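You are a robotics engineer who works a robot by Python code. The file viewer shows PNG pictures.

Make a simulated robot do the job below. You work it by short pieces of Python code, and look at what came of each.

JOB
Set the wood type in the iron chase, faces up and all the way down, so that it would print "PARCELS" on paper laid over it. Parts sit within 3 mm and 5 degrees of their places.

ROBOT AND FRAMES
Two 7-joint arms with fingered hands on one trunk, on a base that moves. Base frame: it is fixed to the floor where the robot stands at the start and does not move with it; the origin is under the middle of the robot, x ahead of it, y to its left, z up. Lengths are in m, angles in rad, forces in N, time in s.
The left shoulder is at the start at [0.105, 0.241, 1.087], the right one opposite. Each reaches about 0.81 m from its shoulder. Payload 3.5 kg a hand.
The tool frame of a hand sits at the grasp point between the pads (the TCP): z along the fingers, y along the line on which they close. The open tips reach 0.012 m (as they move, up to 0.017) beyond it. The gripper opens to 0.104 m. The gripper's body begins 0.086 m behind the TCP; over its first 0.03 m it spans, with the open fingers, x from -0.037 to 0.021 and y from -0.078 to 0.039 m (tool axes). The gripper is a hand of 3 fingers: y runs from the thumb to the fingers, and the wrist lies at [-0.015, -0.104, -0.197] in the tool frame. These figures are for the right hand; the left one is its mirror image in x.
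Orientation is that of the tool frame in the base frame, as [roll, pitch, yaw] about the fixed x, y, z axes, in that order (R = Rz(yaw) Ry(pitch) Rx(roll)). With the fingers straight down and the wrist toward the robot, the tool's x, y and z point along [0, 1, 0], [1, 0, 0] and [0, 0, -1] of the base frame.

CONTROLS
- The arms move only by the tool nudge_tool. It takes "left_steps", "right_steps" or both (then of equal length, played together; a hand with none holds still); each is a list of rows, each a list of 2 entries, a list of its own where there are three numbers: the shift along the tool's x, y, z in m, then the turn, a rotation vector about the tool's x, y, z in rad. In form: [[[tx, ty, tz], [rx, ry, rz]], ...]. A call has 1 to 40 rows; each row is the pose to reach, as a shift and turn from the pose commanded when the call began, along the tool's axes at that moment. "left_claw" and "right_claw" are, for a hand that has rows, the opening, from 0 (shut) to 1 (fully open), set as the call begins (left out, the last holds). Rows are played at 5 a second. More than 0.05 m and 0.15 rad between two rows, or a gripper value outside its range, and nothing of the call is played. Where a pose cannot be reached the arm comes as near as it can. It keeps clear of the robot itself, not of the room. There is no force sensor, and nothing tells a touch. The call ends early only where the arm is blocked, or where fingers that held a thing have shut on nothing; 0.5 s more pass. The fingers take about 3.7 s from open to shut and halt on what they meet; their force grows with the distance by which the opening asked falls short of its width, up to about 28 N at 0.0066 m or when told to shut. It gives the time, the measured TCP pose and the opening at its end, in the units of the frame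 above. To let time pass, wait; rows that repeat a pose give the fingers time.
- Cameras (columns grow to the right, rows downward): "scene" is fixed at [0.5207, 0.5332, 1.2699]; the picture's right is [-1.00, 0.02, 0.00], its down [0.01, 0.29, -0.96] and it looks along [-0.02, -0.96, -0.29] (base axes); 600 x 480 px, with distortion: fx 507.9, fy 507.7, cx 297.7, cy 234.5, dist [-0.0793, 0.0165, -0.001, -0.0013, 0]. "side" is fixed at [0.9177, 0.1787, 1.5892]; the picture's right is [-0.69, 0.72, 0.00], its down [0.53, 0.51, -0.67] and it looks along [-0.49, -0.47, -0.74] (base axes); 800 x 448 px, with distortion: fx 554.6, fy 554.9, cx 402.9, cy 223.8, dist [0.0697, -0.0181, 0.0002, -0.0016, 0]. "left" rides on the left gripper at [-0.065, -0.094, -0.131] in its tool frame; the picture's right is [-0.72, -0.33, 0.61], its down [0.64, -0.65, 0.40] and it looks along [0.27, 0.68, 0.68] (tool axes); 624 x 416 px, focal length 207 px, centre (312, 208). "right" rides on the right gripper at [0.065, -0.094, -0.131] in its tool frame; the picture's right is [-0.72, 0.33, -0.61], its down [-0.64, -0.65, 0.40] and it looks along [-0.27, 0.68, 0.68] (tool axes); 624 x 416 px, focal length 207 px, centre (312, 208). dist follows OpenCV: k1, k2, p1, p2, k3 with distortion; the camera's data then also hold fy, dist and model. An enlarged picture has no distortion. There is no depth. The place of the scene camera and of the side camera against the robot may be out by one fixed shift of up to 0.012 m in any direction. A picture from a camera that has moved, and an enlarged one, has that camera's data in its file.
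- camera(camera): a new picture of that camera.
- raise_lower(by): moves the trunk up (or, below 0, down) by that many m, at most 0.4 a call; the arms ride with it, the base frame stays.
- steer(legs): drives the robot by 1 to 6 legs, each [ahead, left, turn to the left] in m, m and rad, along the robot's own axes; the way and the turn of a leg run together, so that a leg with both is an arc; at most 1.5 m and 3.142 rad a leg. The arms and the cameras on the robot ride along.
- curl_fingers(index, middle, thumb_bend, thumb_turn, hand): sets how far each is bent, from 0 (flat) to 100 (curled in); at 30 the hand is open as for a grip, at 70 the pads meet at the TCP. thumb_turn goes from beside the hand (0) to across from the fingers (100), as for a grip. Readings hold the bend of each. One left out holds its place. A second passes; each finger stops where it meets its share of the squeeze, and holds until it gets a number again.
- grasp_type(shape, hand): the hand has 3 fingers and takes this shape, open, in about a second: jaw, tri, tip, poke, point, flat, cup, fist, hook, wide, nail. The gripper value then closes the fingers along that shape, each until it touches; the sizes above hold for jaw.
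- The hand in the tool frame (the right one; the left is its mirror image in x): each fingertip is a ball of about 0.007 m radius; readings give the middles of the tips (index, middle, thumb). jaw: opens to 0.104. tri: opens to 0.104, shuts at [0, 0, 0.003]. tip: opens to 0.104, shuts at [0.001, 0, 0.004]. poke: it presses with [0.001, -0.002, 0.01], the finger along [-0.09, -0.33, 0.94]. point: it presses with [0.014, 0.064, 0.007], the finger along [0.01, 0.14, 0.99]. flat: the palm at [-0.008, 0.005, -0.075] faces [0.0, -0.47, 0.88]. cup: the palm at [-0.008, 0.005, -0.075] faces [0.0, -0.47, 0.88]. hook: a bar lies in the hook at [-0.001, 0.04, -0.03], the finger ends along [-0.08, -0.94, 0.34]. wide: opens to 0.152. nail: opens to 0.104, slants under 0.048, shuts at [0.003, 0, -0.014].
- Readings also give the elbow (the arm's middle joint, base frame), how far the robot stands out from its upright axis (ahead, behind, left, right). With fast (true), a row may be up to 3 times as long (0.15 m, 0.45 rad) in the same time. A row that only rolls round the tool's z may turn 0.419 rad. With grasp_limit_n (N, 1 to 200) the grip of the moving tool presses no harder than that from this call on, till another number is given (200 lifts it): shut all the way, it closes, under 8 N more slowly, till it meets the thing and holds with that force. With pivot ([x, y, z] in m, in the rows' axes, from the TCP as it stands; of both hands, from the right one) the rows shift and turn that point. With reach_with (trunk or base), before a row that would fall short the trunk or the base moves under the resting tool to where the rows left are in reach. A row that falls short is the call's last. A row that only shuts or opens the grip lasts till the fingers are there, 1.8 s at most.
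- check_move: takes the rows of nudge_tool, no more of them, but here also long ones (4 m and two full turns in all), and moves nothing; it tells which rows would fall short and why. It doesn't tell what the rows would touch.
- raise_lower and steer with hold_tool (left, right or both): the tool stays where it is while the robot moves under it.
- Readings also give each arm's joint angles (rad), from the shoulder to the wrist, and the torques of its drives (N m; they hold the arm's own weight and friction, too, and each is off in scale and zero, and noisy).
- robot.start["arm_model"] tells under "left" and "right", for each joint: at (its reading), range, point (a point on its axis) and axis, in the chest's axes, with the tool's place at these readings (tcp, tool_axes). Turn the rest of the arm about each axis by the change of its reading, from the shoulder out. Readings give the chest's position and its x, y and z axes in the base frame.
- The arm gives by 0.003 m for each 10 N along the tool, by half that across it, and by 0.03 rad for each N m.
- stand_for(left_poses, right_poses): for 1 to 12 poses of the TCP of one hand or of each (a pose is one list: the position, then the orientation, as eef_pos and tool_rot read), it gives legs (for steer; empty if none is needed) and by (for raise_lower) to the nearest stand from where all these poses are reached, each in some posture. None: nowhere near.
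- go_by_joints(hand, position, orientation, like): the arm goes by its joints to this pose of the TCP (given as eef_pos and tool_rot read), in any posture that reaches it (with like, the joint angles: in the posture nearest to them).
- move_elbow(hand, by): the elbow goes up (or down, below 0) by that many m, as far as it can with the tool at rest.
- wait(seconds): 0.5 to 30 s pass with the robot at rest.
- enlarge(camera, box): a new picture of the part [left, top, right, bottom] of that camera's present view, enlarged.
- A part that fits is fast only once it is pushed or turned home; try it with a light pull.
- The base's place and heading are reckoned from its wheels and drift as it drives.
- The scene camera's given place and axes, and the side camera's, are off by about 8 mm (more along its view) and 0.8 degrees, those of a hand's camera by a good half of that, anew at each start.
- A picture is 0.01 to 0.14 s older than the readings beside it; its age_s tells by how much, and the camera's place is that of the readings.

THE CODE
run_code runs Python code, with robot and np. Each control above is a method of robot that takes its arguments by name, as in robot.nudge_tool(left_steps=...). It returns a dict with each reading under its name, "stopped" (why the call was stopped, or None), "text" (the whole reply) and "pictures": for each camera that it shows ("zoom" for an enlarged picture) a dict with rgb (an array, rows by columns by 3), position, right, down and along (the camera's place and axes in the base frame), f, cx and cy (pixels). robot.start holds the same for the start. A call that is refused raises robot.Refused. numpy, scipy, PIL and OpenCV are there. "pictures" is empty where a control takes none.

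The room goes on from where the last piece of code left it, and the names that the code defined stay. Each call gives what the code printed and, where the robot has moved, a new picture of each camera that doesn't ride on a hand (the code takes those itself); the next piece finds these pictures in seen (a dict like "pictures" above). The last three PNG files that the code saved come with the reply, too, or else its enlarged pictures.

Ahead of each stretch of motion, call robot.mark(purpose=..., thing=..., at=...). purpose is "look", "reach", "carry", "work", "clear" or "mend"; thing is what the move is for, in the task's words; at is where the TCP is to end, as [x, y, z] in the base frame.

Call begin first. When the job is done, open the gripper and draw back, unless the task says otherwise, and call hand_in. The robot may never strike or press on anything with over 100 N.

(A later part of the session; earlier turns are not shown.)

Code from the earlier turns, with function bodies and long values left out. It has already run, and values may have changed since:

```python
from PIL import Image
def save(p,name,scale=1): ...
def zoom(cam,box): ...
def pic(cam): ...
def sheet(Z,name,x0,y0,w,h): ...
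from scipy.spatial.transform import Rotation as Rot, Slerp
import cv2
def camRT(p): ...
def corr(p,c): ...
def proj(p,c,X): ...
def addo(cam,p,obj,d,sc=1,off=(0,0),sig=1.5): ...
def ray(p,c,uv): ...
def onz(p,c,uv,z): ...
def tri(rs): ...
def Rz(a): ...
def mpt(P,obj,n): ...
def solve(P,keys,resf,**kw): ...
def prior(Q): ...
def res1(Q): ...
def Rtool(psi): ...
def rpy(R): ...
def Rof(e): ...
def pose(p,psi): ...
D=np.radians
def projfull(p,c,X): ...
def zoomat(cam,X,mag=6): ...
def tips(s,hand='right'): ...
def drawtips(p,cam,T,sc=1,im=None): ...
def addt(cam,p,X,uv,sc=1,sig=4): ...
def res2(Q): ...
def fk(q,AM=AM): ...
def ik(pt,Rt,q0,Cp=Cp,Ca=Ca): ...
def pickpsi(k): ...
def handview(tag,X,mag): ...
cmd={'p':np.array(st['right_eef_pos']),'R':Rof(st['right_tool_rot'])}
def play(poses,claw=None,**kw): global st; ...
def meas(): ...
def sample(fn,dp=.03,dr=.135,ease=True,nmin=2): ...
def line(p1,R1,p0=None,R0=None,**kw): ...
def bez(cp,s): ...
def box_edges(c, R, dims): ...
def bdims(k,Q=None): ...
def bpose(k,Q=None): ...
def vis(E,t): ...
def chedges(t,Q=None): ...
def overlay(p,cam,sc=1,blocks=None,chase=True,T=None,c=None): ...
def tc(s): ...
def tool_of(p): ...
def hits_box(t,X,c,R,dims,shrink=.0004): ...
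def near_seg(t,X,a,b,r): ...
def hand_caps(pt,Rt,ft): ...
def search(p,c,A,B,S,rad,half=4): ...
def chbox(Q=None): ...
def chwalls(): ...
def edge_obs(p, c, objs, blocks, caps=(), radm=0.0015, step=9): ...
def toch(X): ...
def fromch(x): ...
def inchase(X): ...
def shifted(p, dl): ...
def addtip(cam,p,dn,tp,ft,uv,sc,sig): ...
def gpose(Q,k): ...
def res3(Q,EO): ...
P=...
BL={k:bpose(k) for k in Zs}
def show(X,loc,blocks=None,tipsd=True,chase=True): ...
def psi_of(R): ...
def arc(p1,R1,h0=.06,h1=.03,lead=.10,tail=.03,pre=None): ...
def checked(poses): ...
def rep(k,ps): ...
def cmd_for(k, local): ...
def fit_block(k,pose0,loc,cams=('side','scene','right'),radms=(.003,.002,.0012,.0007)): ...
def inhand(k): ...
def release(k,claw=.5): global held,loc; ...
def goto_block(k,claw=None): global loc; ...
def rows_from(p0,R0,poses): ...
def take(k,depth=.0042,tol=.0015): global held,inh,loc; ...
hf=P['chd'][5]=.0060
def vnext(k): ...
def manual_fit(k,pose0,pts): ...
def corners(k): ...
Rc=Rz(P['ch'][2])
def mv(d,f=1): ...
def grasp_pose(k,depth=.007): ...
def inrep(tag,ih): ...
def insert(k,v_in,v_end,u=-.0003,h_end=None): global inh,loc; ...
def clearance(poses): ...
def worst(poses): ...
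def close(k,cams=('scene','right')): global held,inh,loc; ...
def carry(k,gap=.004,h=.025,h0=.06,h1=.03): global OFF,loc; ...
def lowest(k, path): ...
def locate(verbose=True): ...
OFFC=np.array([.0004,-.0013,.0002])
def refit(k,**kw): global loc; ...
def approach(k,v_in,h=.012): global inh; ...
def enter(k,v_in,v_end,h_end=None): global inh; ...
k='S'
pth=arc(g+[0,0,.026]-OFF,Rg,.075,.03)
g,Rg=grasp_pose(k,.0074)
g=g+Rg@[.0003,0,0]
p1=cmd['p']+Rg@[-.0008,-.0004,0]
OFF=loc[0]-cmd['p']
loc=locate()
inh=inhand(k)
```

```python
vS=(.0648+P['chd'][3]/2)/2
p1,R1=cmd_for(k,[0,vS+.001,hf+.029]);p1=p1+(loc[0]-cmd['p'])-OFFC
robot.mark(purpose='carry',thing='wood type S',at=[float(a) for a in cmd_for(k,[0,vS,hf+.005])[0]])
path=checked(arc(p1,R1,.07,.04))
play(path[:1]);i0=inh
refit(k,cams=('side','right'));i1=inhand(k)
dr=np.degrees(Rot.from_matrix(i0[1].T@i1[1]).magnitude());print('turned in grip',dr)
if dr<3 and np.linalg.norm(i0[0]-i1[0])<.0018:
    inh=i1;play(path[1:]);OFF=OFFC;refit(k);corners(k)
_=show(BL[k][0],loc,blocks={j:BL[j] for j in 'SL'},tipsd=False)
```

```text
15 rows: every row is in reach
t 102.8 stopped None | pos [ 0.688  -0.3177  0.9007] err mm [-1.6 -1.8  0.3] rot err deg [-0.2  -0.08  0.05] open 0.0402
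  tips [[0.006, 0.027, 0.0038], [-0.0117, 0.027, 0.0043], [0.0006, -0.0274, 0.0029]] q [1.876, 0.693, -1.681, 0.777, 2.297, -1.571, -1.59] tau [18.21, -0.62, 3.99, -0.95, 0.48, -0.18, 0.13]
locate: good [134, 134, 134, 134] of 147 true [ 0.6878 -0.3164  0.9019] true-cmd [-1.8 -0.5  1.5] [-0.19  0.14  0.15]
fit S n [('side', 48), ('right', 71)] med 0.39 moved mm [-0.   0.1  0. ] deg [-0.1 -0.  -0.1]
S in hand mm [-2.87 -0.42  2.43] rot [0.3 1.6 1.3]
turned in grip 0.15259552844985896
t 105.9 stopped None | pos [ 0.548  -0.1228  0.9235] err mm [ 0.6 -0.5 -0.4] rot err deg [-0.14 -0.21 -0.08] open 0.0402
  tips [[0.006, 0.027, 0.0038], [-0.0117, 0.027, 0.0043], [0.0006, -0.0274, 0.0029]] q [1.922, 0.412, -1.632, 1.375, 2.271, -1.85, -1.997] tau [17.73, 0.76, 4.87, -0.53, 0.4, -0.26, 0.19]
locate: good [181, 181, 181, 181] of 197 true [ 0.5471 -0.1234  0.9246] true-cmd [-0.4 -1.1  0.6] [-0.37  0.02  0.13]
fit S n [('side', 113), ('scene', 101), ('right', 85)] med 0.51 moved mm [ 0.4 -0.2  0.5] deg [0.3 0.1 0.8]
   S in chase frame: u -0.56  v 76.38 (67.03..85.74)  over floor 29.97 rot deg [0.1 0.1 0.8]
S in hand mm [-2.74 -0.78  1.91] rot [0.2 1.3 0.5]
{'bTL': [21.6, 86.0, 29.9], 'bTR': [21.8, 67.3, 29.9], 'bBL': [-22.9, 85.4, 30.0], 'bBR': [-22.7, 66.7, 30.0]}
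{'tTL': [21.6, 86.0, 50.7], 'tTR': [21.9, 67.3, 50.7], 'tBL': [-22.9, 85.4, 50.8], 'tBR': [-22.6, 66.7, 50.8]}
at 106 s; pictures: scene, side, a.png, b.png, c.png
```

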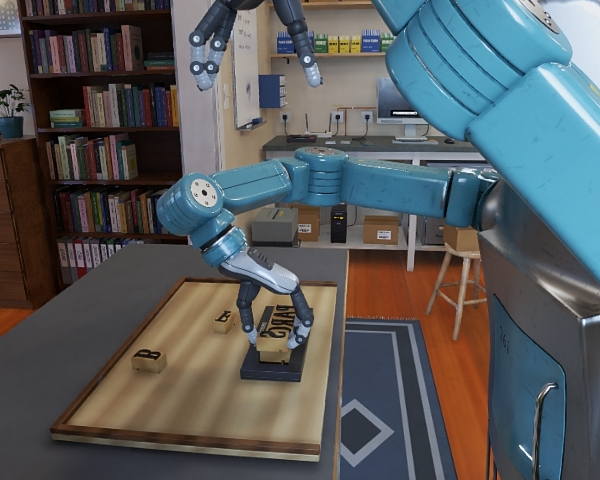

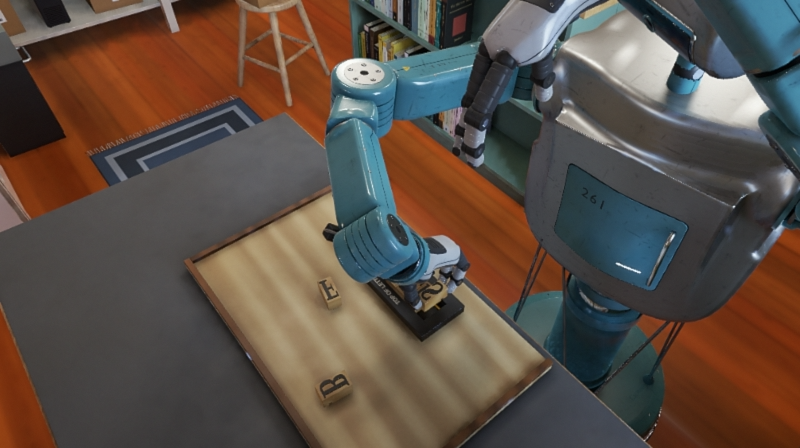

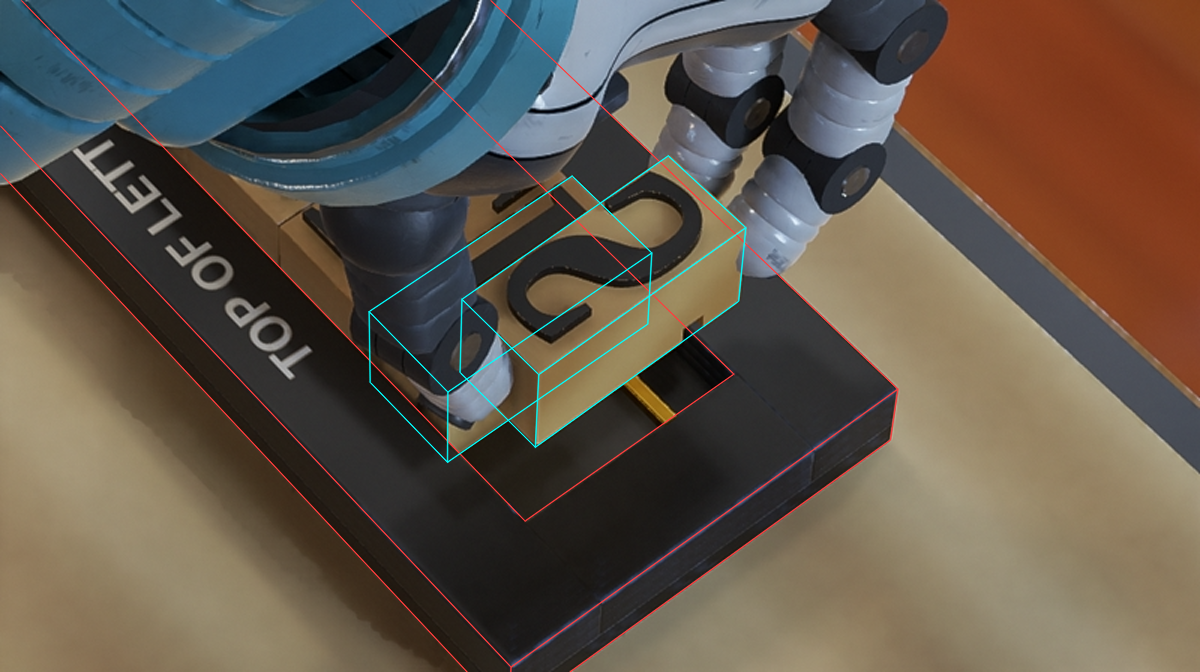

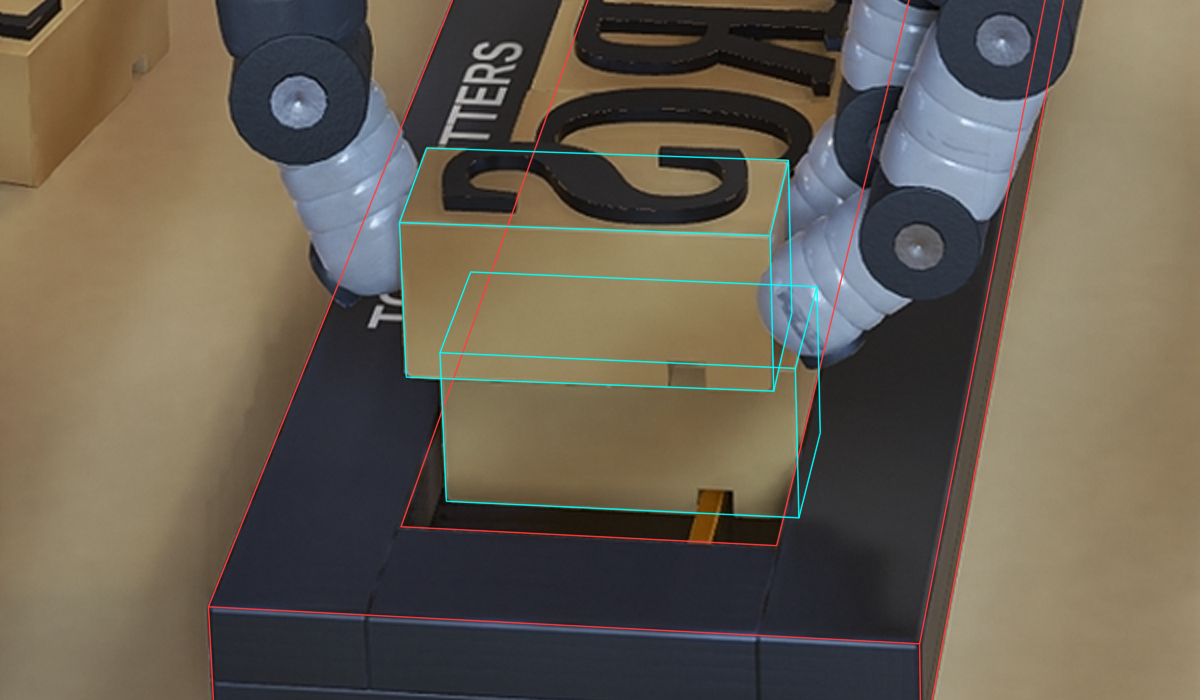

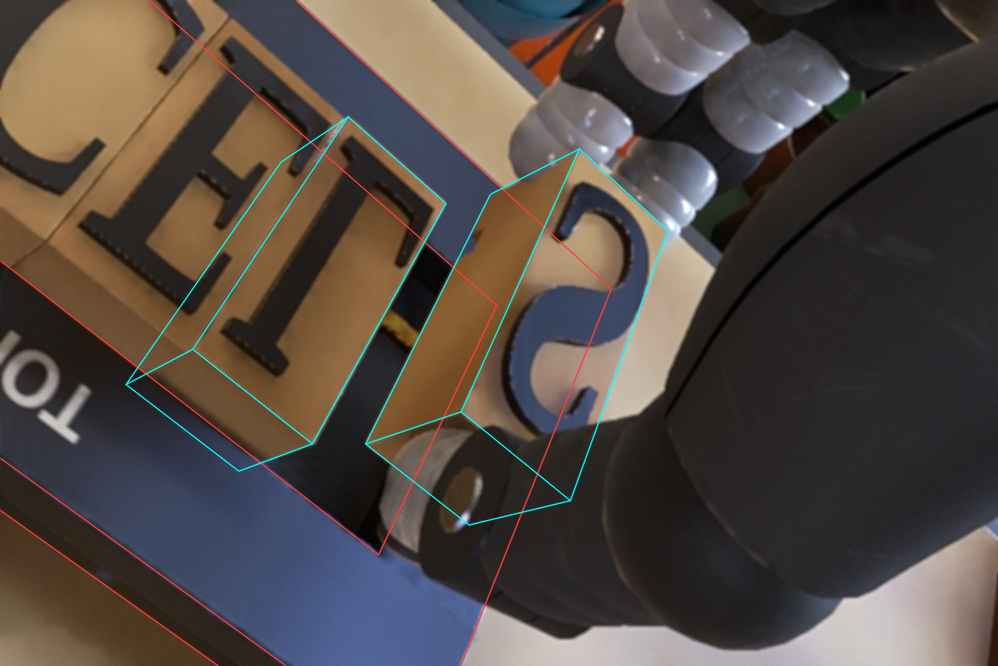

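```python
w=P['S'][3];inh=inhand(k)
play([cmd_for(k,[-.0003,v+w/2,hf+h]) for v,h in ((.0669,.0255),(.0667,.021),(.0664,.016),(.0658,.012)])
refit(k,radms=(.002,.0012,.0007));corners(k)
fit_block(k,BL[k],loc,('side','scene'),radms=(.001,.0007))
_=show(BL[k][0],loc,blocks={j:BL[j] for j in 'S'},tipsd=False)
```

```text
Traceback (most recent call last):
  File "code58", line 2
    play([cmd_for(k,[-.0003,v+w/2,hf+h]) for v,h in ((.0669,.0255),(.0667,.021),(.0664,.016),(.0658,.012)])
                                                                                                         ^
SyntaxError: closing parenthesis ']' does not match opening parenthesis '('
at 106 s; pictures: none, as the robot has not moved
```

```python
w=P['S'][3];inh=inhand(k)
vh=[(.0669,.0255),(.0667,.021),(.0664,.016),(.0658,.012)]
play([cmd_for(k,[-.0003,v+w/2,hf+h]) for v,h in vh])
refit(k,radms=(.002,.0012,.0007));corners(k)
fit_block(k,BL[k],loc,('side','scene'),radms=(.001,.0007))
_=show(BL[k][0],loc,blocks={j:BL[j] for j in 'S'},tipsd=False)
```

```text
t 107.1 stopped None | pos [ 0.5482 -0.1251  0.9053] err mm [ 0.7 -1.6 -0.7] rot err deg [ 0.04  0.09 -0.12] open 0.0402
  tips [[0.006, 0.027, 0.0038], [-0.0117, 0.027, 0.0043], [0.0006, -0.0274, 0.0029]] q [1.887, 0.422, -1.637, 1.379, 2.241, -1.824, -2.005] tau [16.78, 0.23, 4.48, -1.1, 0.05, -0.17, 0.11]
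locate: good [181, 181, 181, 181] of 208 true [ 0.5482 -0.1256  0.9066] true-cmd [ 0.7 -2.1  0.7] [-0.25  0.17  0.07]
fit S n [('side', 112), ('scene', 102), ('right', 49)] med 0.31 moved mm [ 0.1  0.2 -0. ] deg [ 0.6  0.1 -0.2]
   S in chase frame: u 0.98  v 74.71 (65.35..84.07)  over floor 11.99 rot deg [ 0.7  0.3 -0.3]
S in hand mm [-2.97 -0.9   1.95] rot [-0.   0.7  0.7]
{'bTL': [23.3, 83.9, 12.0], 'bTR': [23.2, 65.2, 11.7], 'bBL': [-21.2, 84.2, 12.2], 'bBR': [-21.3, 65.5, 12.0]}
{'tTL': [23.4, 83.7, 32.7], 'tTR': [23.3, 65.0, 32.5], 'tBL': [-21.1, 83.9, 33.0], 'tBR': [-21.2, 65.2, 32.8]}
fit S n [('side', 112), ('scene', 103)] med 0.42 moved mm [0.1 0.1 0.1] deg [-0.3 -0.   0. ]
   S in chase frame: u 1.04  v 74.75 (65.40..84.11)  over floor 12.08 rot deg [ 0.4  0.3 -0.3]
at 107 s; pictures: scene, side, a.png, b.png, c.png
```

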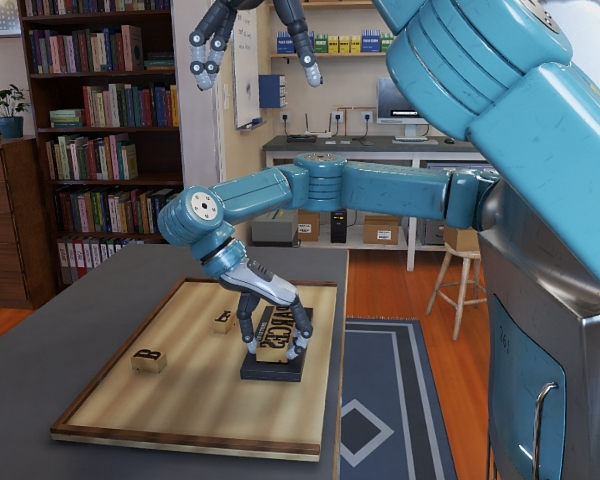

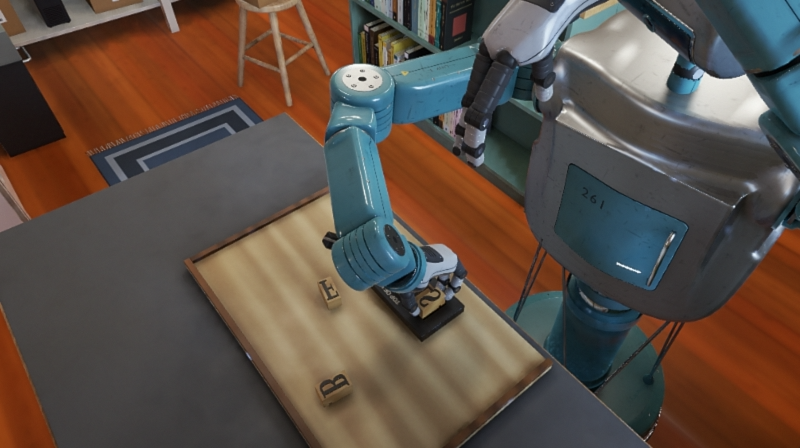

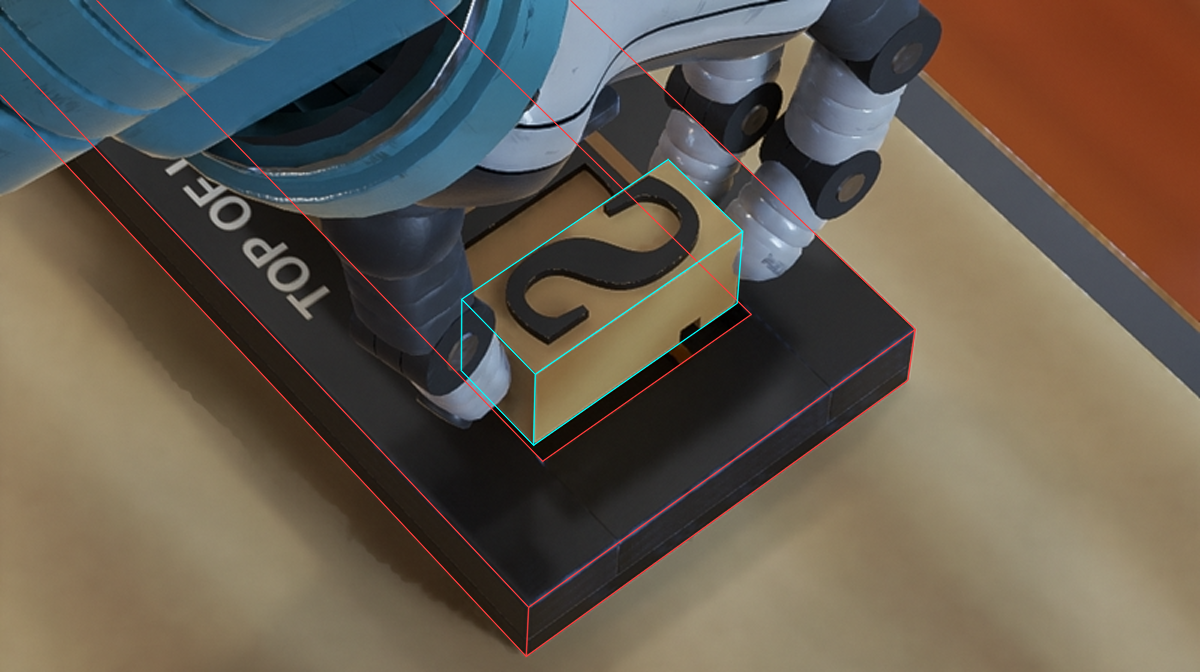

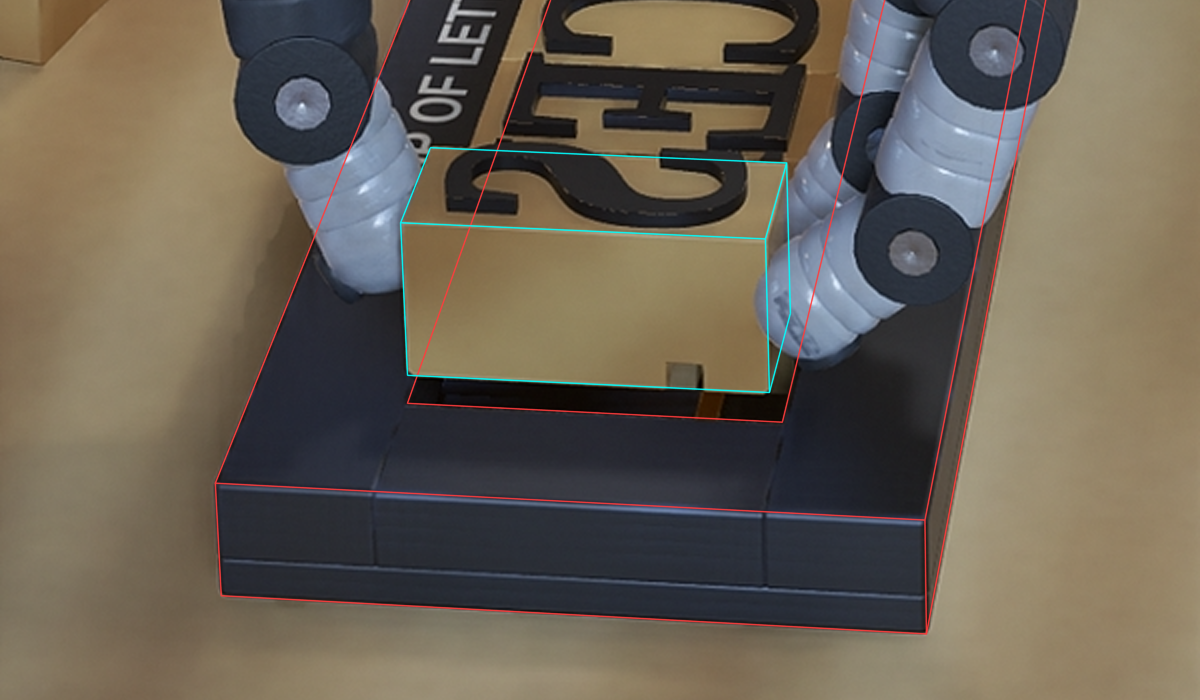

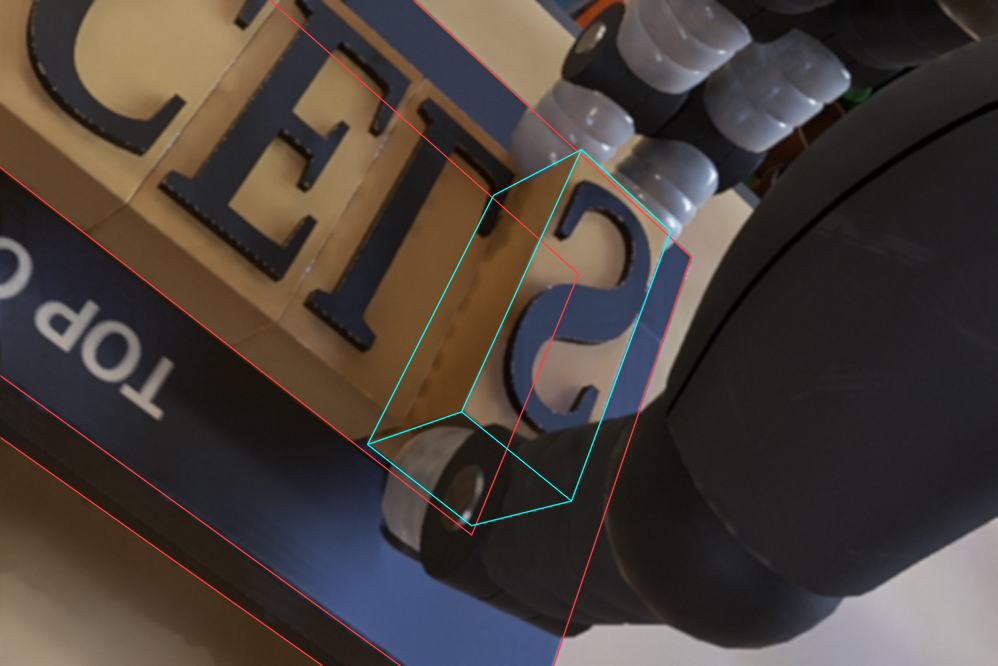

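```python
inh=inhand(k)
play([(cmd['p']+Rc@np.array(d),cmd['R']) for d in ([-.0009,.0004,-.0003],[-.0011,.0005,-.0014])])
refit(k,radms=(.002,.0012,.0007));corners(k)
l=toch(BL[k][0])
if abs(l[0])<.0005 and l[1]+w/2<.0853:
    inh=inhand(k);dz=.0059-(l[2]-hf)
    play([(cmd['p']+Rc@np.array([-l[0]*.5,0,dz*f]),cmd['R']) for f in (.3,.6,.85,1)])
    refit(k,radms=(.002,.0012,.0007));corners(k)
_=show(BL[k][0],loc,blocks={j:BL[j] for j in 'S'},tipsd=False,chase=False)
```

```text
t 107.7 stopped None | pos [ 0.5479 -0.1235  0.9049] err mm [ 1.5 -0.7  0.3] rot err deg [-0.01  0.1  -0.12] open 0.0403
  tips [[0.006, 0.027, 0.0038], [-0.0117, 0.027, 0.0043], [0.0006, -0.0274, 0.0029]] q [1.885, 0.421, -1.637, 1.384, 2.239, -1.819, -2.0] tau [17.3, 0.42, 4.7, -0.48, 0.36, -0.31, 0.12]
locate: good [192, 192, 192, 192] of 208 true [ 0.5475 -0.1245  0.9054] true-cmd [ 1.1 -1.6  0.8] [-0.26  0.09  0.02]
fit S n [('side', 113), ('scene', 102), ('right', 53)] med 0.42 moved mm [-0.   0.1 -0.2] deg [0.1 0.2 0. ]
   S in chase frame: u 0.10  v 75.78 (66.42..85.14)  over floor 10.56 rot deg [ 0.8  0.4 -0.3]
S in hand mm [-3.02 -0.84  2.13] rot [-0.2  0.7  0.7]
{'bTL': [22.4, 85.0, 10.5], 'bTR': [22.3, 66.3, 10.3], 'bBL': [-22.1, 85.3, 10.9], 'bBR': [-22.2, 66.5, 10.6]}
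{'tTL': [22.6, 84.7, 31.3], 'tTR': [22.5, 66.0, 31.0], 'tBL': [-22.0, 85.0, 31.6], 'tBR': [-22.1, 66.3, 31.4]}
t 108.6 stopped None | pos [ 0.5475 -0.1236  0.9011] err mm [ 1.1 -0.8  1.2] rot err deg [ 0.04  0.09 -0.12] open 0.0403
  tips [[0.006, 0.027, 0.0038], [-0.0117, 0.027, 0.0043], [0.0006, -0.0274, 0.0029]] q [1.874, 0.424, -1.639, 1.389, 2.232, -1.812, -2.002] tau [16.96, -0.17, 4.63, -0.83, 0.39, -0.29, 0.12]
locate: good [185, 185, 185, 185] of 208 true [ 0.5467 -0.1245  0.9005] true-cmd [ 0.3 -1.6  0.6] [-0.28  0.13  0.06]
fit S n [('side', 75), ('scene', 61), ('right', 50)] med 0.46 moved mm [ 0.2 -0.1  0.1] deg [0.  0.1 0. ]
   S in chase frame: u -0.55  v 75.65 (66.29..85.01)  over floor 5.79 rot deg [ 0.8  0.6 -0.3]
S in hand mm [-2.98 -1.07  1.98] rot [-0.3  0.6  0.7]
{'bTL': [21.8, 84.9, 5.7], 'bTR': [21.7, 66.2, 5.4], 'bBL': [-22.8, 85.1, 6.1], 'bBR': [-22.9, 66.4, 5.9]}
{'tTL': [22.0, 84.6, 26.4], 'tTR': [21.9, 65.9, 26.2], 'tBL': [-22.6, 84.8, 26.9], 'tBR': [-22.6, 66.1, 26.6]}
at 109 s; pictures: scene, side, a.png, b.png, c.png
```

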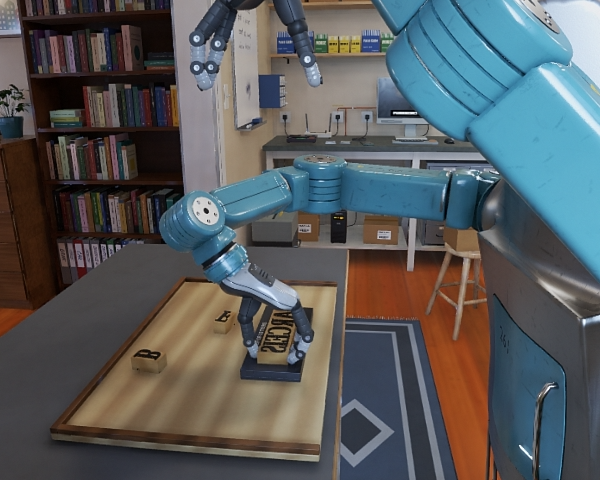

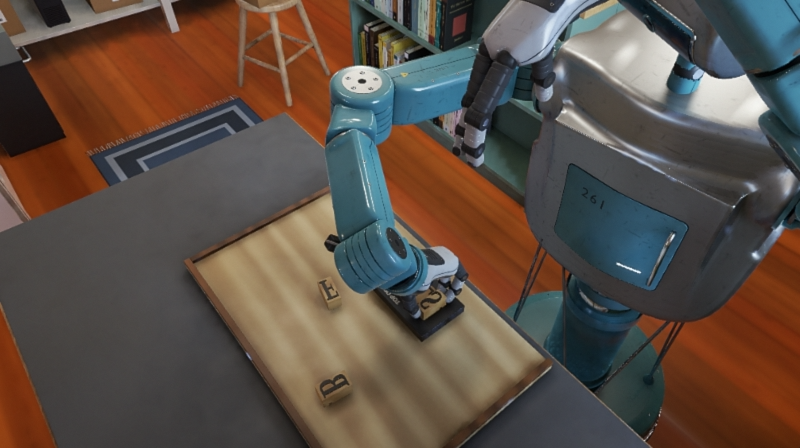

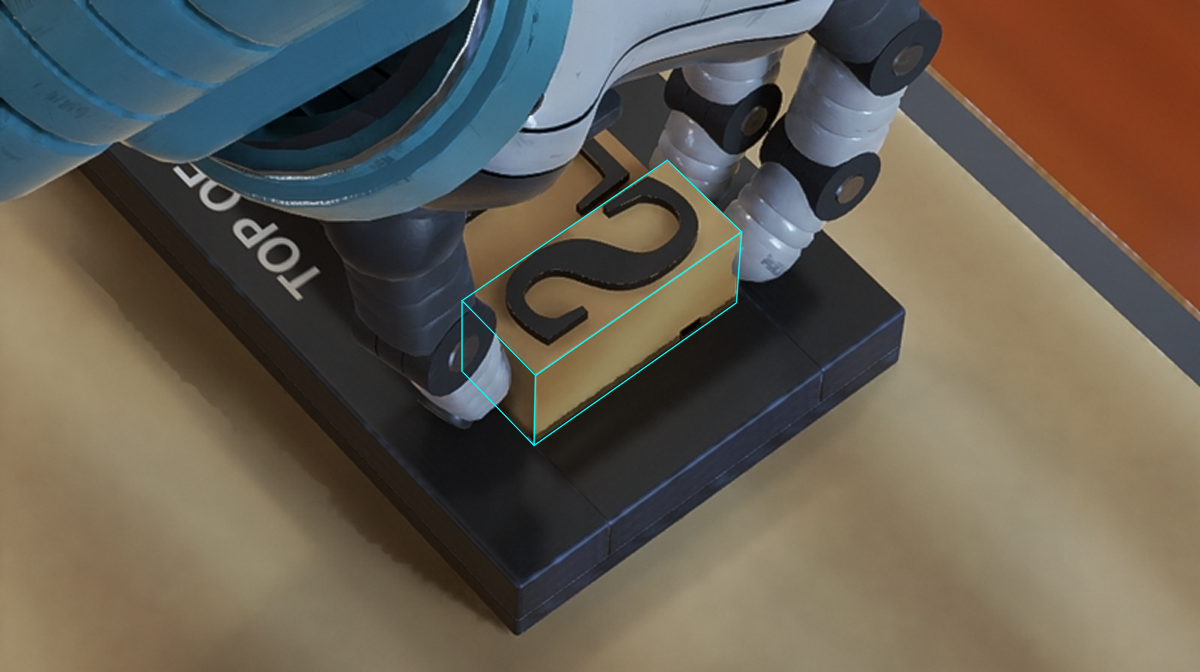

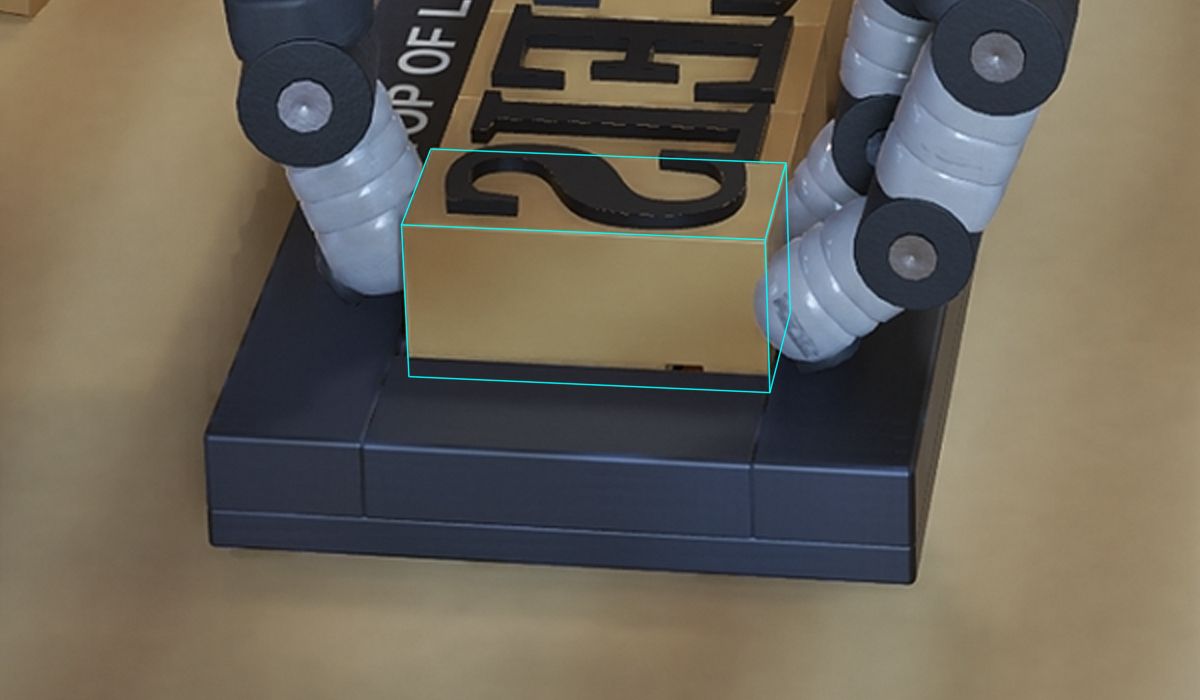

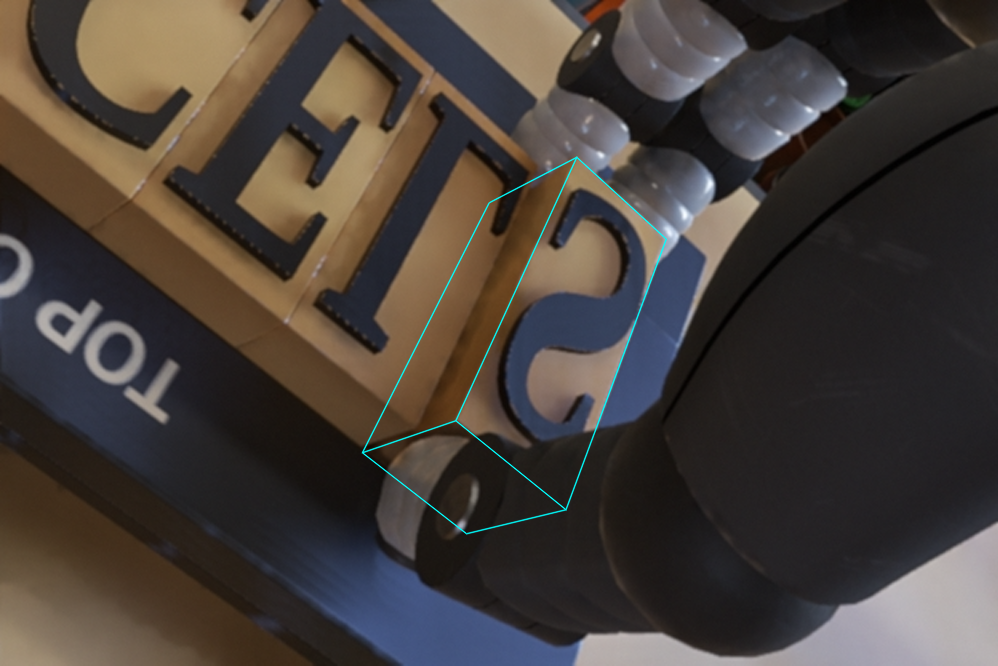

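```python
inh=inhand(k)
play([(cmd['p']+Rc@np.array([.0002,-.0011,-.0002]),cmd['R'])])
refit(k,radms=(.0015,.001,.0007))
release('S',.62)
_=show(BL[k][0],loc,blocks={j:BL[j] for j in 'S'},tipsd=False,chase=False)
```

```text
t 109.1 stopped None | pos [ 0.5474 -0.1241  0.901 ] err mm [ 0.9 -0.1  1.3] rot err deg [ 0.03 -0.02 -0.12] open 0.0403
  tips [[0.0053, 0.0253, 0.0039], [-0.0117, 0.027, 0.0043], [-0.001, -0.0281, 0.0025]] q [1.874, 0.426, -1.639, 1.389, 2.231, -1.812, -2.004] tau [15.91, 0.87, 4.09, -0.52, 0.16, -0.42, 0.09]
locate: good [185, 185, 185, 185] of 206 true [ 0.5466 -0.125   0.9003] true-cmd [ 0.1 -1.   0.6] [-0.25  0.11  0.09]
fit S n [('side', 70), ('scene', 65), ('right', 50)] med 0.43 moved mm [ 0.   0.3 -0.1] deg [ 0.3 -0.   0.2]
   S in chase frame: u -0.59  v 75.52 (66.16..84.88)  over floor 5.58 rot deg [ 1.1  0.6 -0. ]
S in hand mm [-3.27 -1.09  2.09] rot [-0.3  0.3  0.5]
t 110.8 stopped None | pos [ 0.5477 -0.1244  0.8992] err mm [ 1.2 -0.4 -0.5] rot err deg [ 0.04  0.09 -0.12] open 0.0647
  tips [[0.0062, 0.0394, 0.0042], [-0.0109, 0.0393, 0.0044], [-0.0007, -0.0411, 0.0025]] q [1.873, 0.426, -1.639, 1.389, 2.231, -1.812, -2.004] tau [16.66, 0.84, 4.51, -0.29, 0.3, -0.27, 0.18]
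locate: good [186, 187, 187, 187] of 209 true [ 0.5466 -0.1252  0.8999] true-cmd [ 0.2 -1.2  0.3] [-0.25  0.18  0.08]
fit S n [('side', 67), ('scene', 48), ('right', 33)] med 0.25 moved mm [ 0.3 -2.   0.2] deg [ 0.2  0.4 -0.2]
   S in chase frame: u -0.19  v 73.60 (64.25..82.96)  over floor 0.22 rot deg [ 0.2  0.4 -0.2]
at 111 s; pictures: scene, side, a.png, b.png, c.png
```

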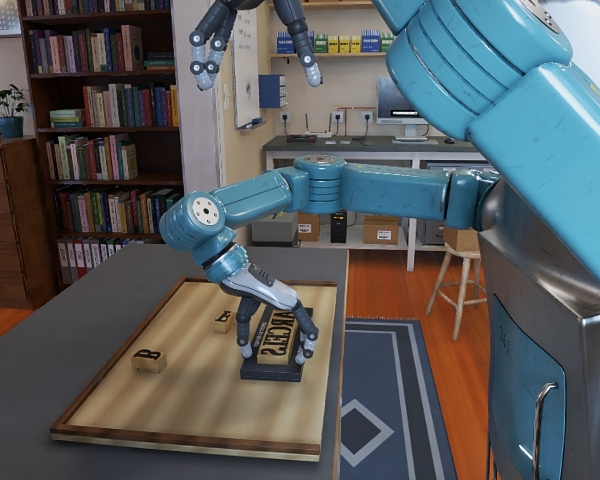

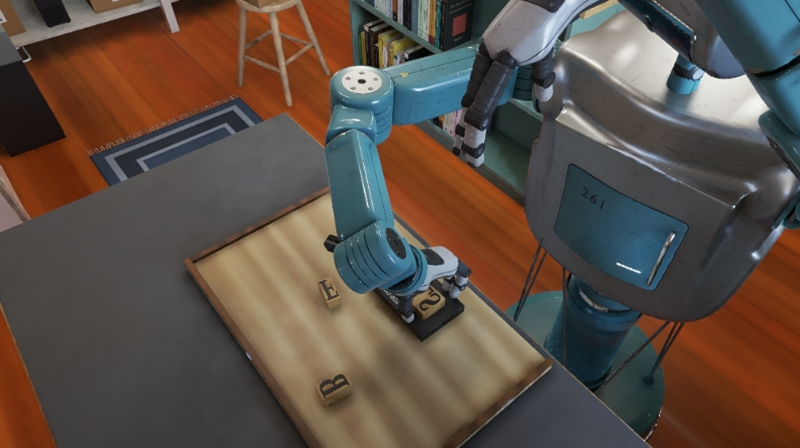

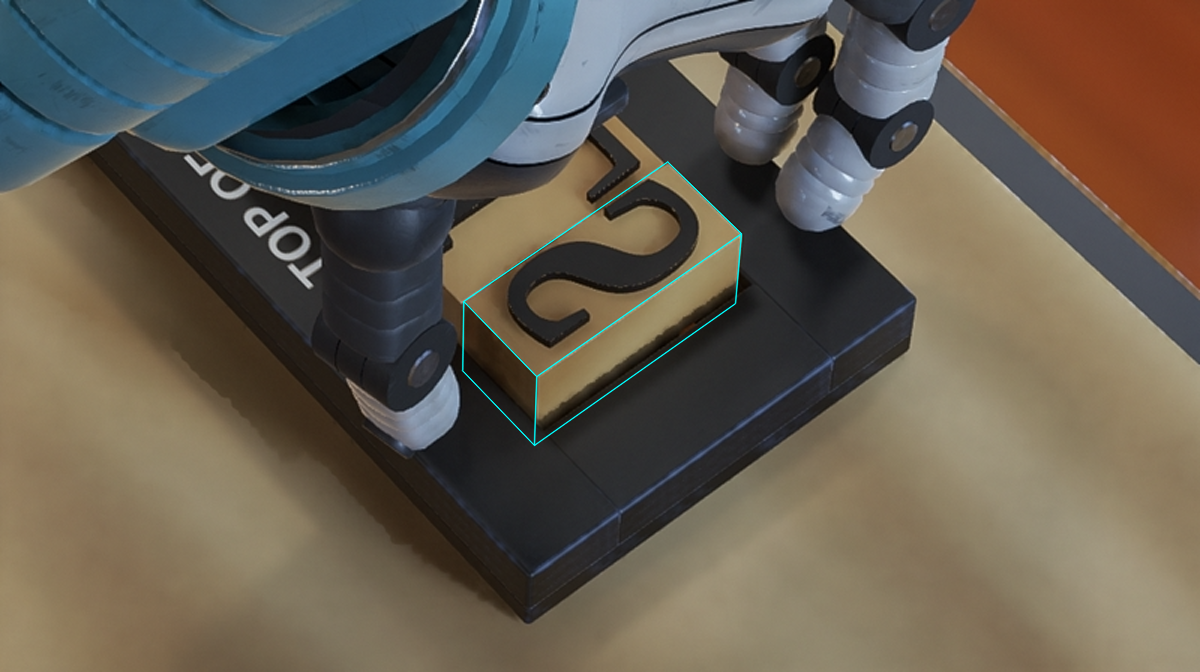

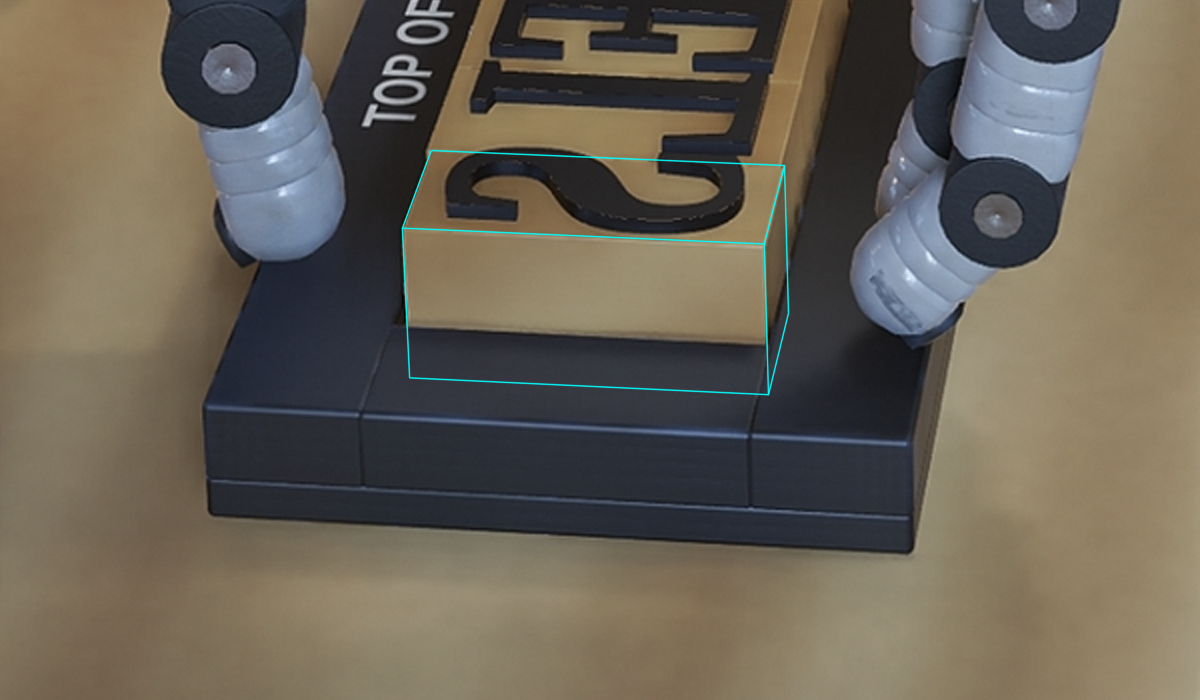

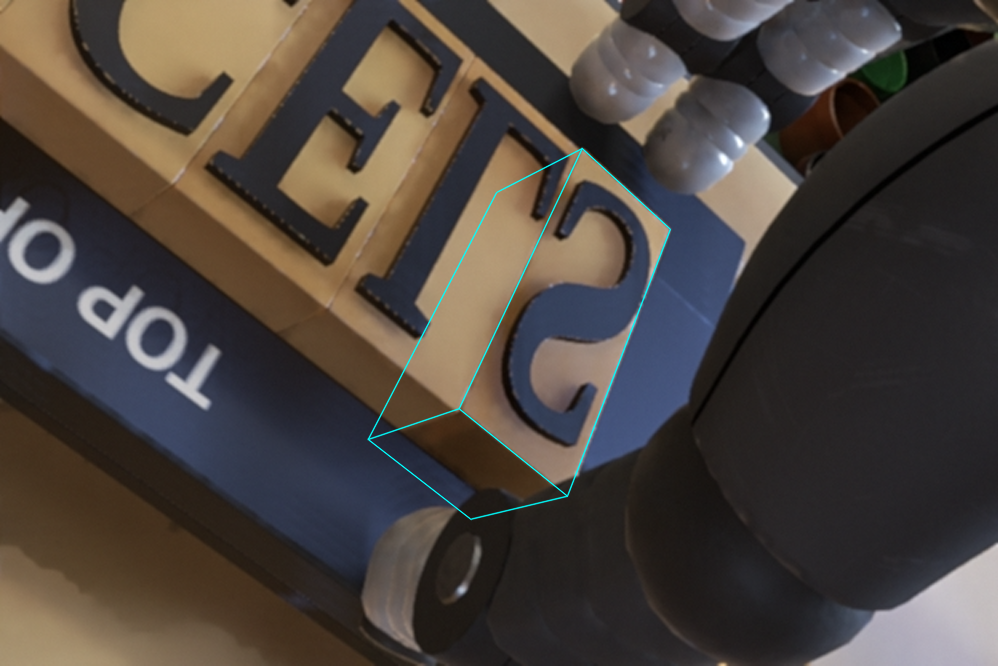

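```python
end=np.array([.46,-.36,1.03]);Re=Rtool(D(90))
robot.mark(purpose='clear',thing='wood type in the iron chase',at=[float(a) for a in end])
play(checked(arc(end,Re,.10,0.0,lead=.12)),claw=1)
loc=(meas()[0],meas()[1],None,None)
for j in 'SLECRAP':
    l=toch(BL[j][0]);BL[j]=fit_block(j,(fromch([l[0],l[1],hf]),Rc),loc,('side','scene'),radms=(.0012,.0007))
for j in 'FB': fit_block(j,BL[j],loc,('side','scene'),radms=(.0015,.0007))
X=fromch([0,0,.02]);a=zoomat('side',X,3.3);b=zoomat('scene',X,5)
Image.fromarray(overlay(a,'side',1.5,{},True)).save('a.png');save(b,'b.png',2)
# view from above at the height of the faces, and its mirror image (the print)
uu,vv=np.meshgrid(np.linspace(.045,-.045,450),np.linspace(.11,-.11,1100),indexing='ij')
c,R,_d=chbox();W=c+np.c_[uu.ravel(),vv.ravel(),np.full(uu.size,hf+.022)]@R.T
uv=proj(a,P['side'],W).reshape(450,1100,2).astype(np.float32)-.5
top=cv2.remap(np.array(a['rgb']),uv[...,0],uv[...,1],cv2.INTER_CUBIC)
Image.fromarray(np.vstack([top,top[:,::-1]])).save('c.png')
```

```text
17 rows: every row is in reach
t 114.6 stopped None | pos [ 0.4614 -0.3605  1.0312] err mm [ 1.4 -0.5  1.2] rot err deg [ 0.03 -0.11 -0.38] open 0.0976
  tips [[0.0063, 0.0573, 0.0031], [-0.0106, 0.0592, 0.0044], [0.0007, -0.0593, 0.002]] q [2.215, 1.485, -1.52, 1.854, 2.33, -1.679, -1.0] tau [7.77, -4.02, 4.68, -0.87, 0.39, 0.28, 0.13]
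fit S n [('side', 69), ('scene', 44)] med 0.3 moved mm [0.2 0.1 0.2] deg [-0.4  0.3  0. ]
   S in chase frame: u -0.13  v 73.62 (64.26..82.98)  over floor 0.24 rot deg [-0.4  0.3  0. ]
fit L n [('side', 25), ('scene', 5)] med 0.03 moved mm [ 1.1 -0.1  0.2] deg [-0.   0.3  0.1]
   L in chase frame: u 0.43  v 54.45 (44.08..64.81)  over floor 0.18 rot deg [-0.1  0.3  0.1]
fit E n [('side', 27), ('scene', 6)] med 0.04 moved mm [ 0.5 -0.1  0.1] deg [-0.   0.2 -0. ]
   E in chase frame: u 0.40  v 32.59 (21.23..43.94)  over floor 0.08 rot deg [-0.1  0.2 -0. ]
fit C n [('side', 30), ('scene', 6)] med 0.03 moved mm [ 0.2 -0.   0.1] deg [ 0.   0.3 -0. ]
   C in chase frame: u 0.38  v 8.26 (-4.59..21.11)  over floor 0.06 rot deg [-0.   0.3 -0. ]
fit R n [('side', 30), ('scene', 7)] med 0.03 moved mm [ 0.2 -0.   0.1] deg [-0.   0.2  0. ]
   R in chase frame: u 0.17  v -18.25 (-31.62..-4.87)  over floor 0.15 rot deg [-0.   0.2  0. ]
fit A n [('side', 34), ('scene', 7)] med 0.04 moved mm [ 0.3 -0.   0.1] deg [0.  0.2 0. ]
   A in chase frame: u 0.26  v -46.93 (-61.75..-32.10)  over floor 0.10 rot deg [-0.   0.2  0. ]
fit P n [('side', 58), ('scene', 37)] med 0.07 moved mm [ 0.2 -0.5  0.1] deg [ 0.6  0.2 -0.1]
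   P in chase frame: u 0.22  v -73.89 (-85.73..-62.05)  over floor 0.13 rot deg [ 0.6  0.2 -0.1]
fit F n [('side', 110), ('scene', 108)] med 0.2 moved mm [-0. -0.  0.] deg [-0.4 -0.3  0. ]
fit B n [('side', 156), ('scene', 132)] med 0.19 moved mm [0.  0.1 0.2] deg [-0.3 -0.2  0.1]
at 123 s; pictures: scene, side, a.png, b.png, c.png
```

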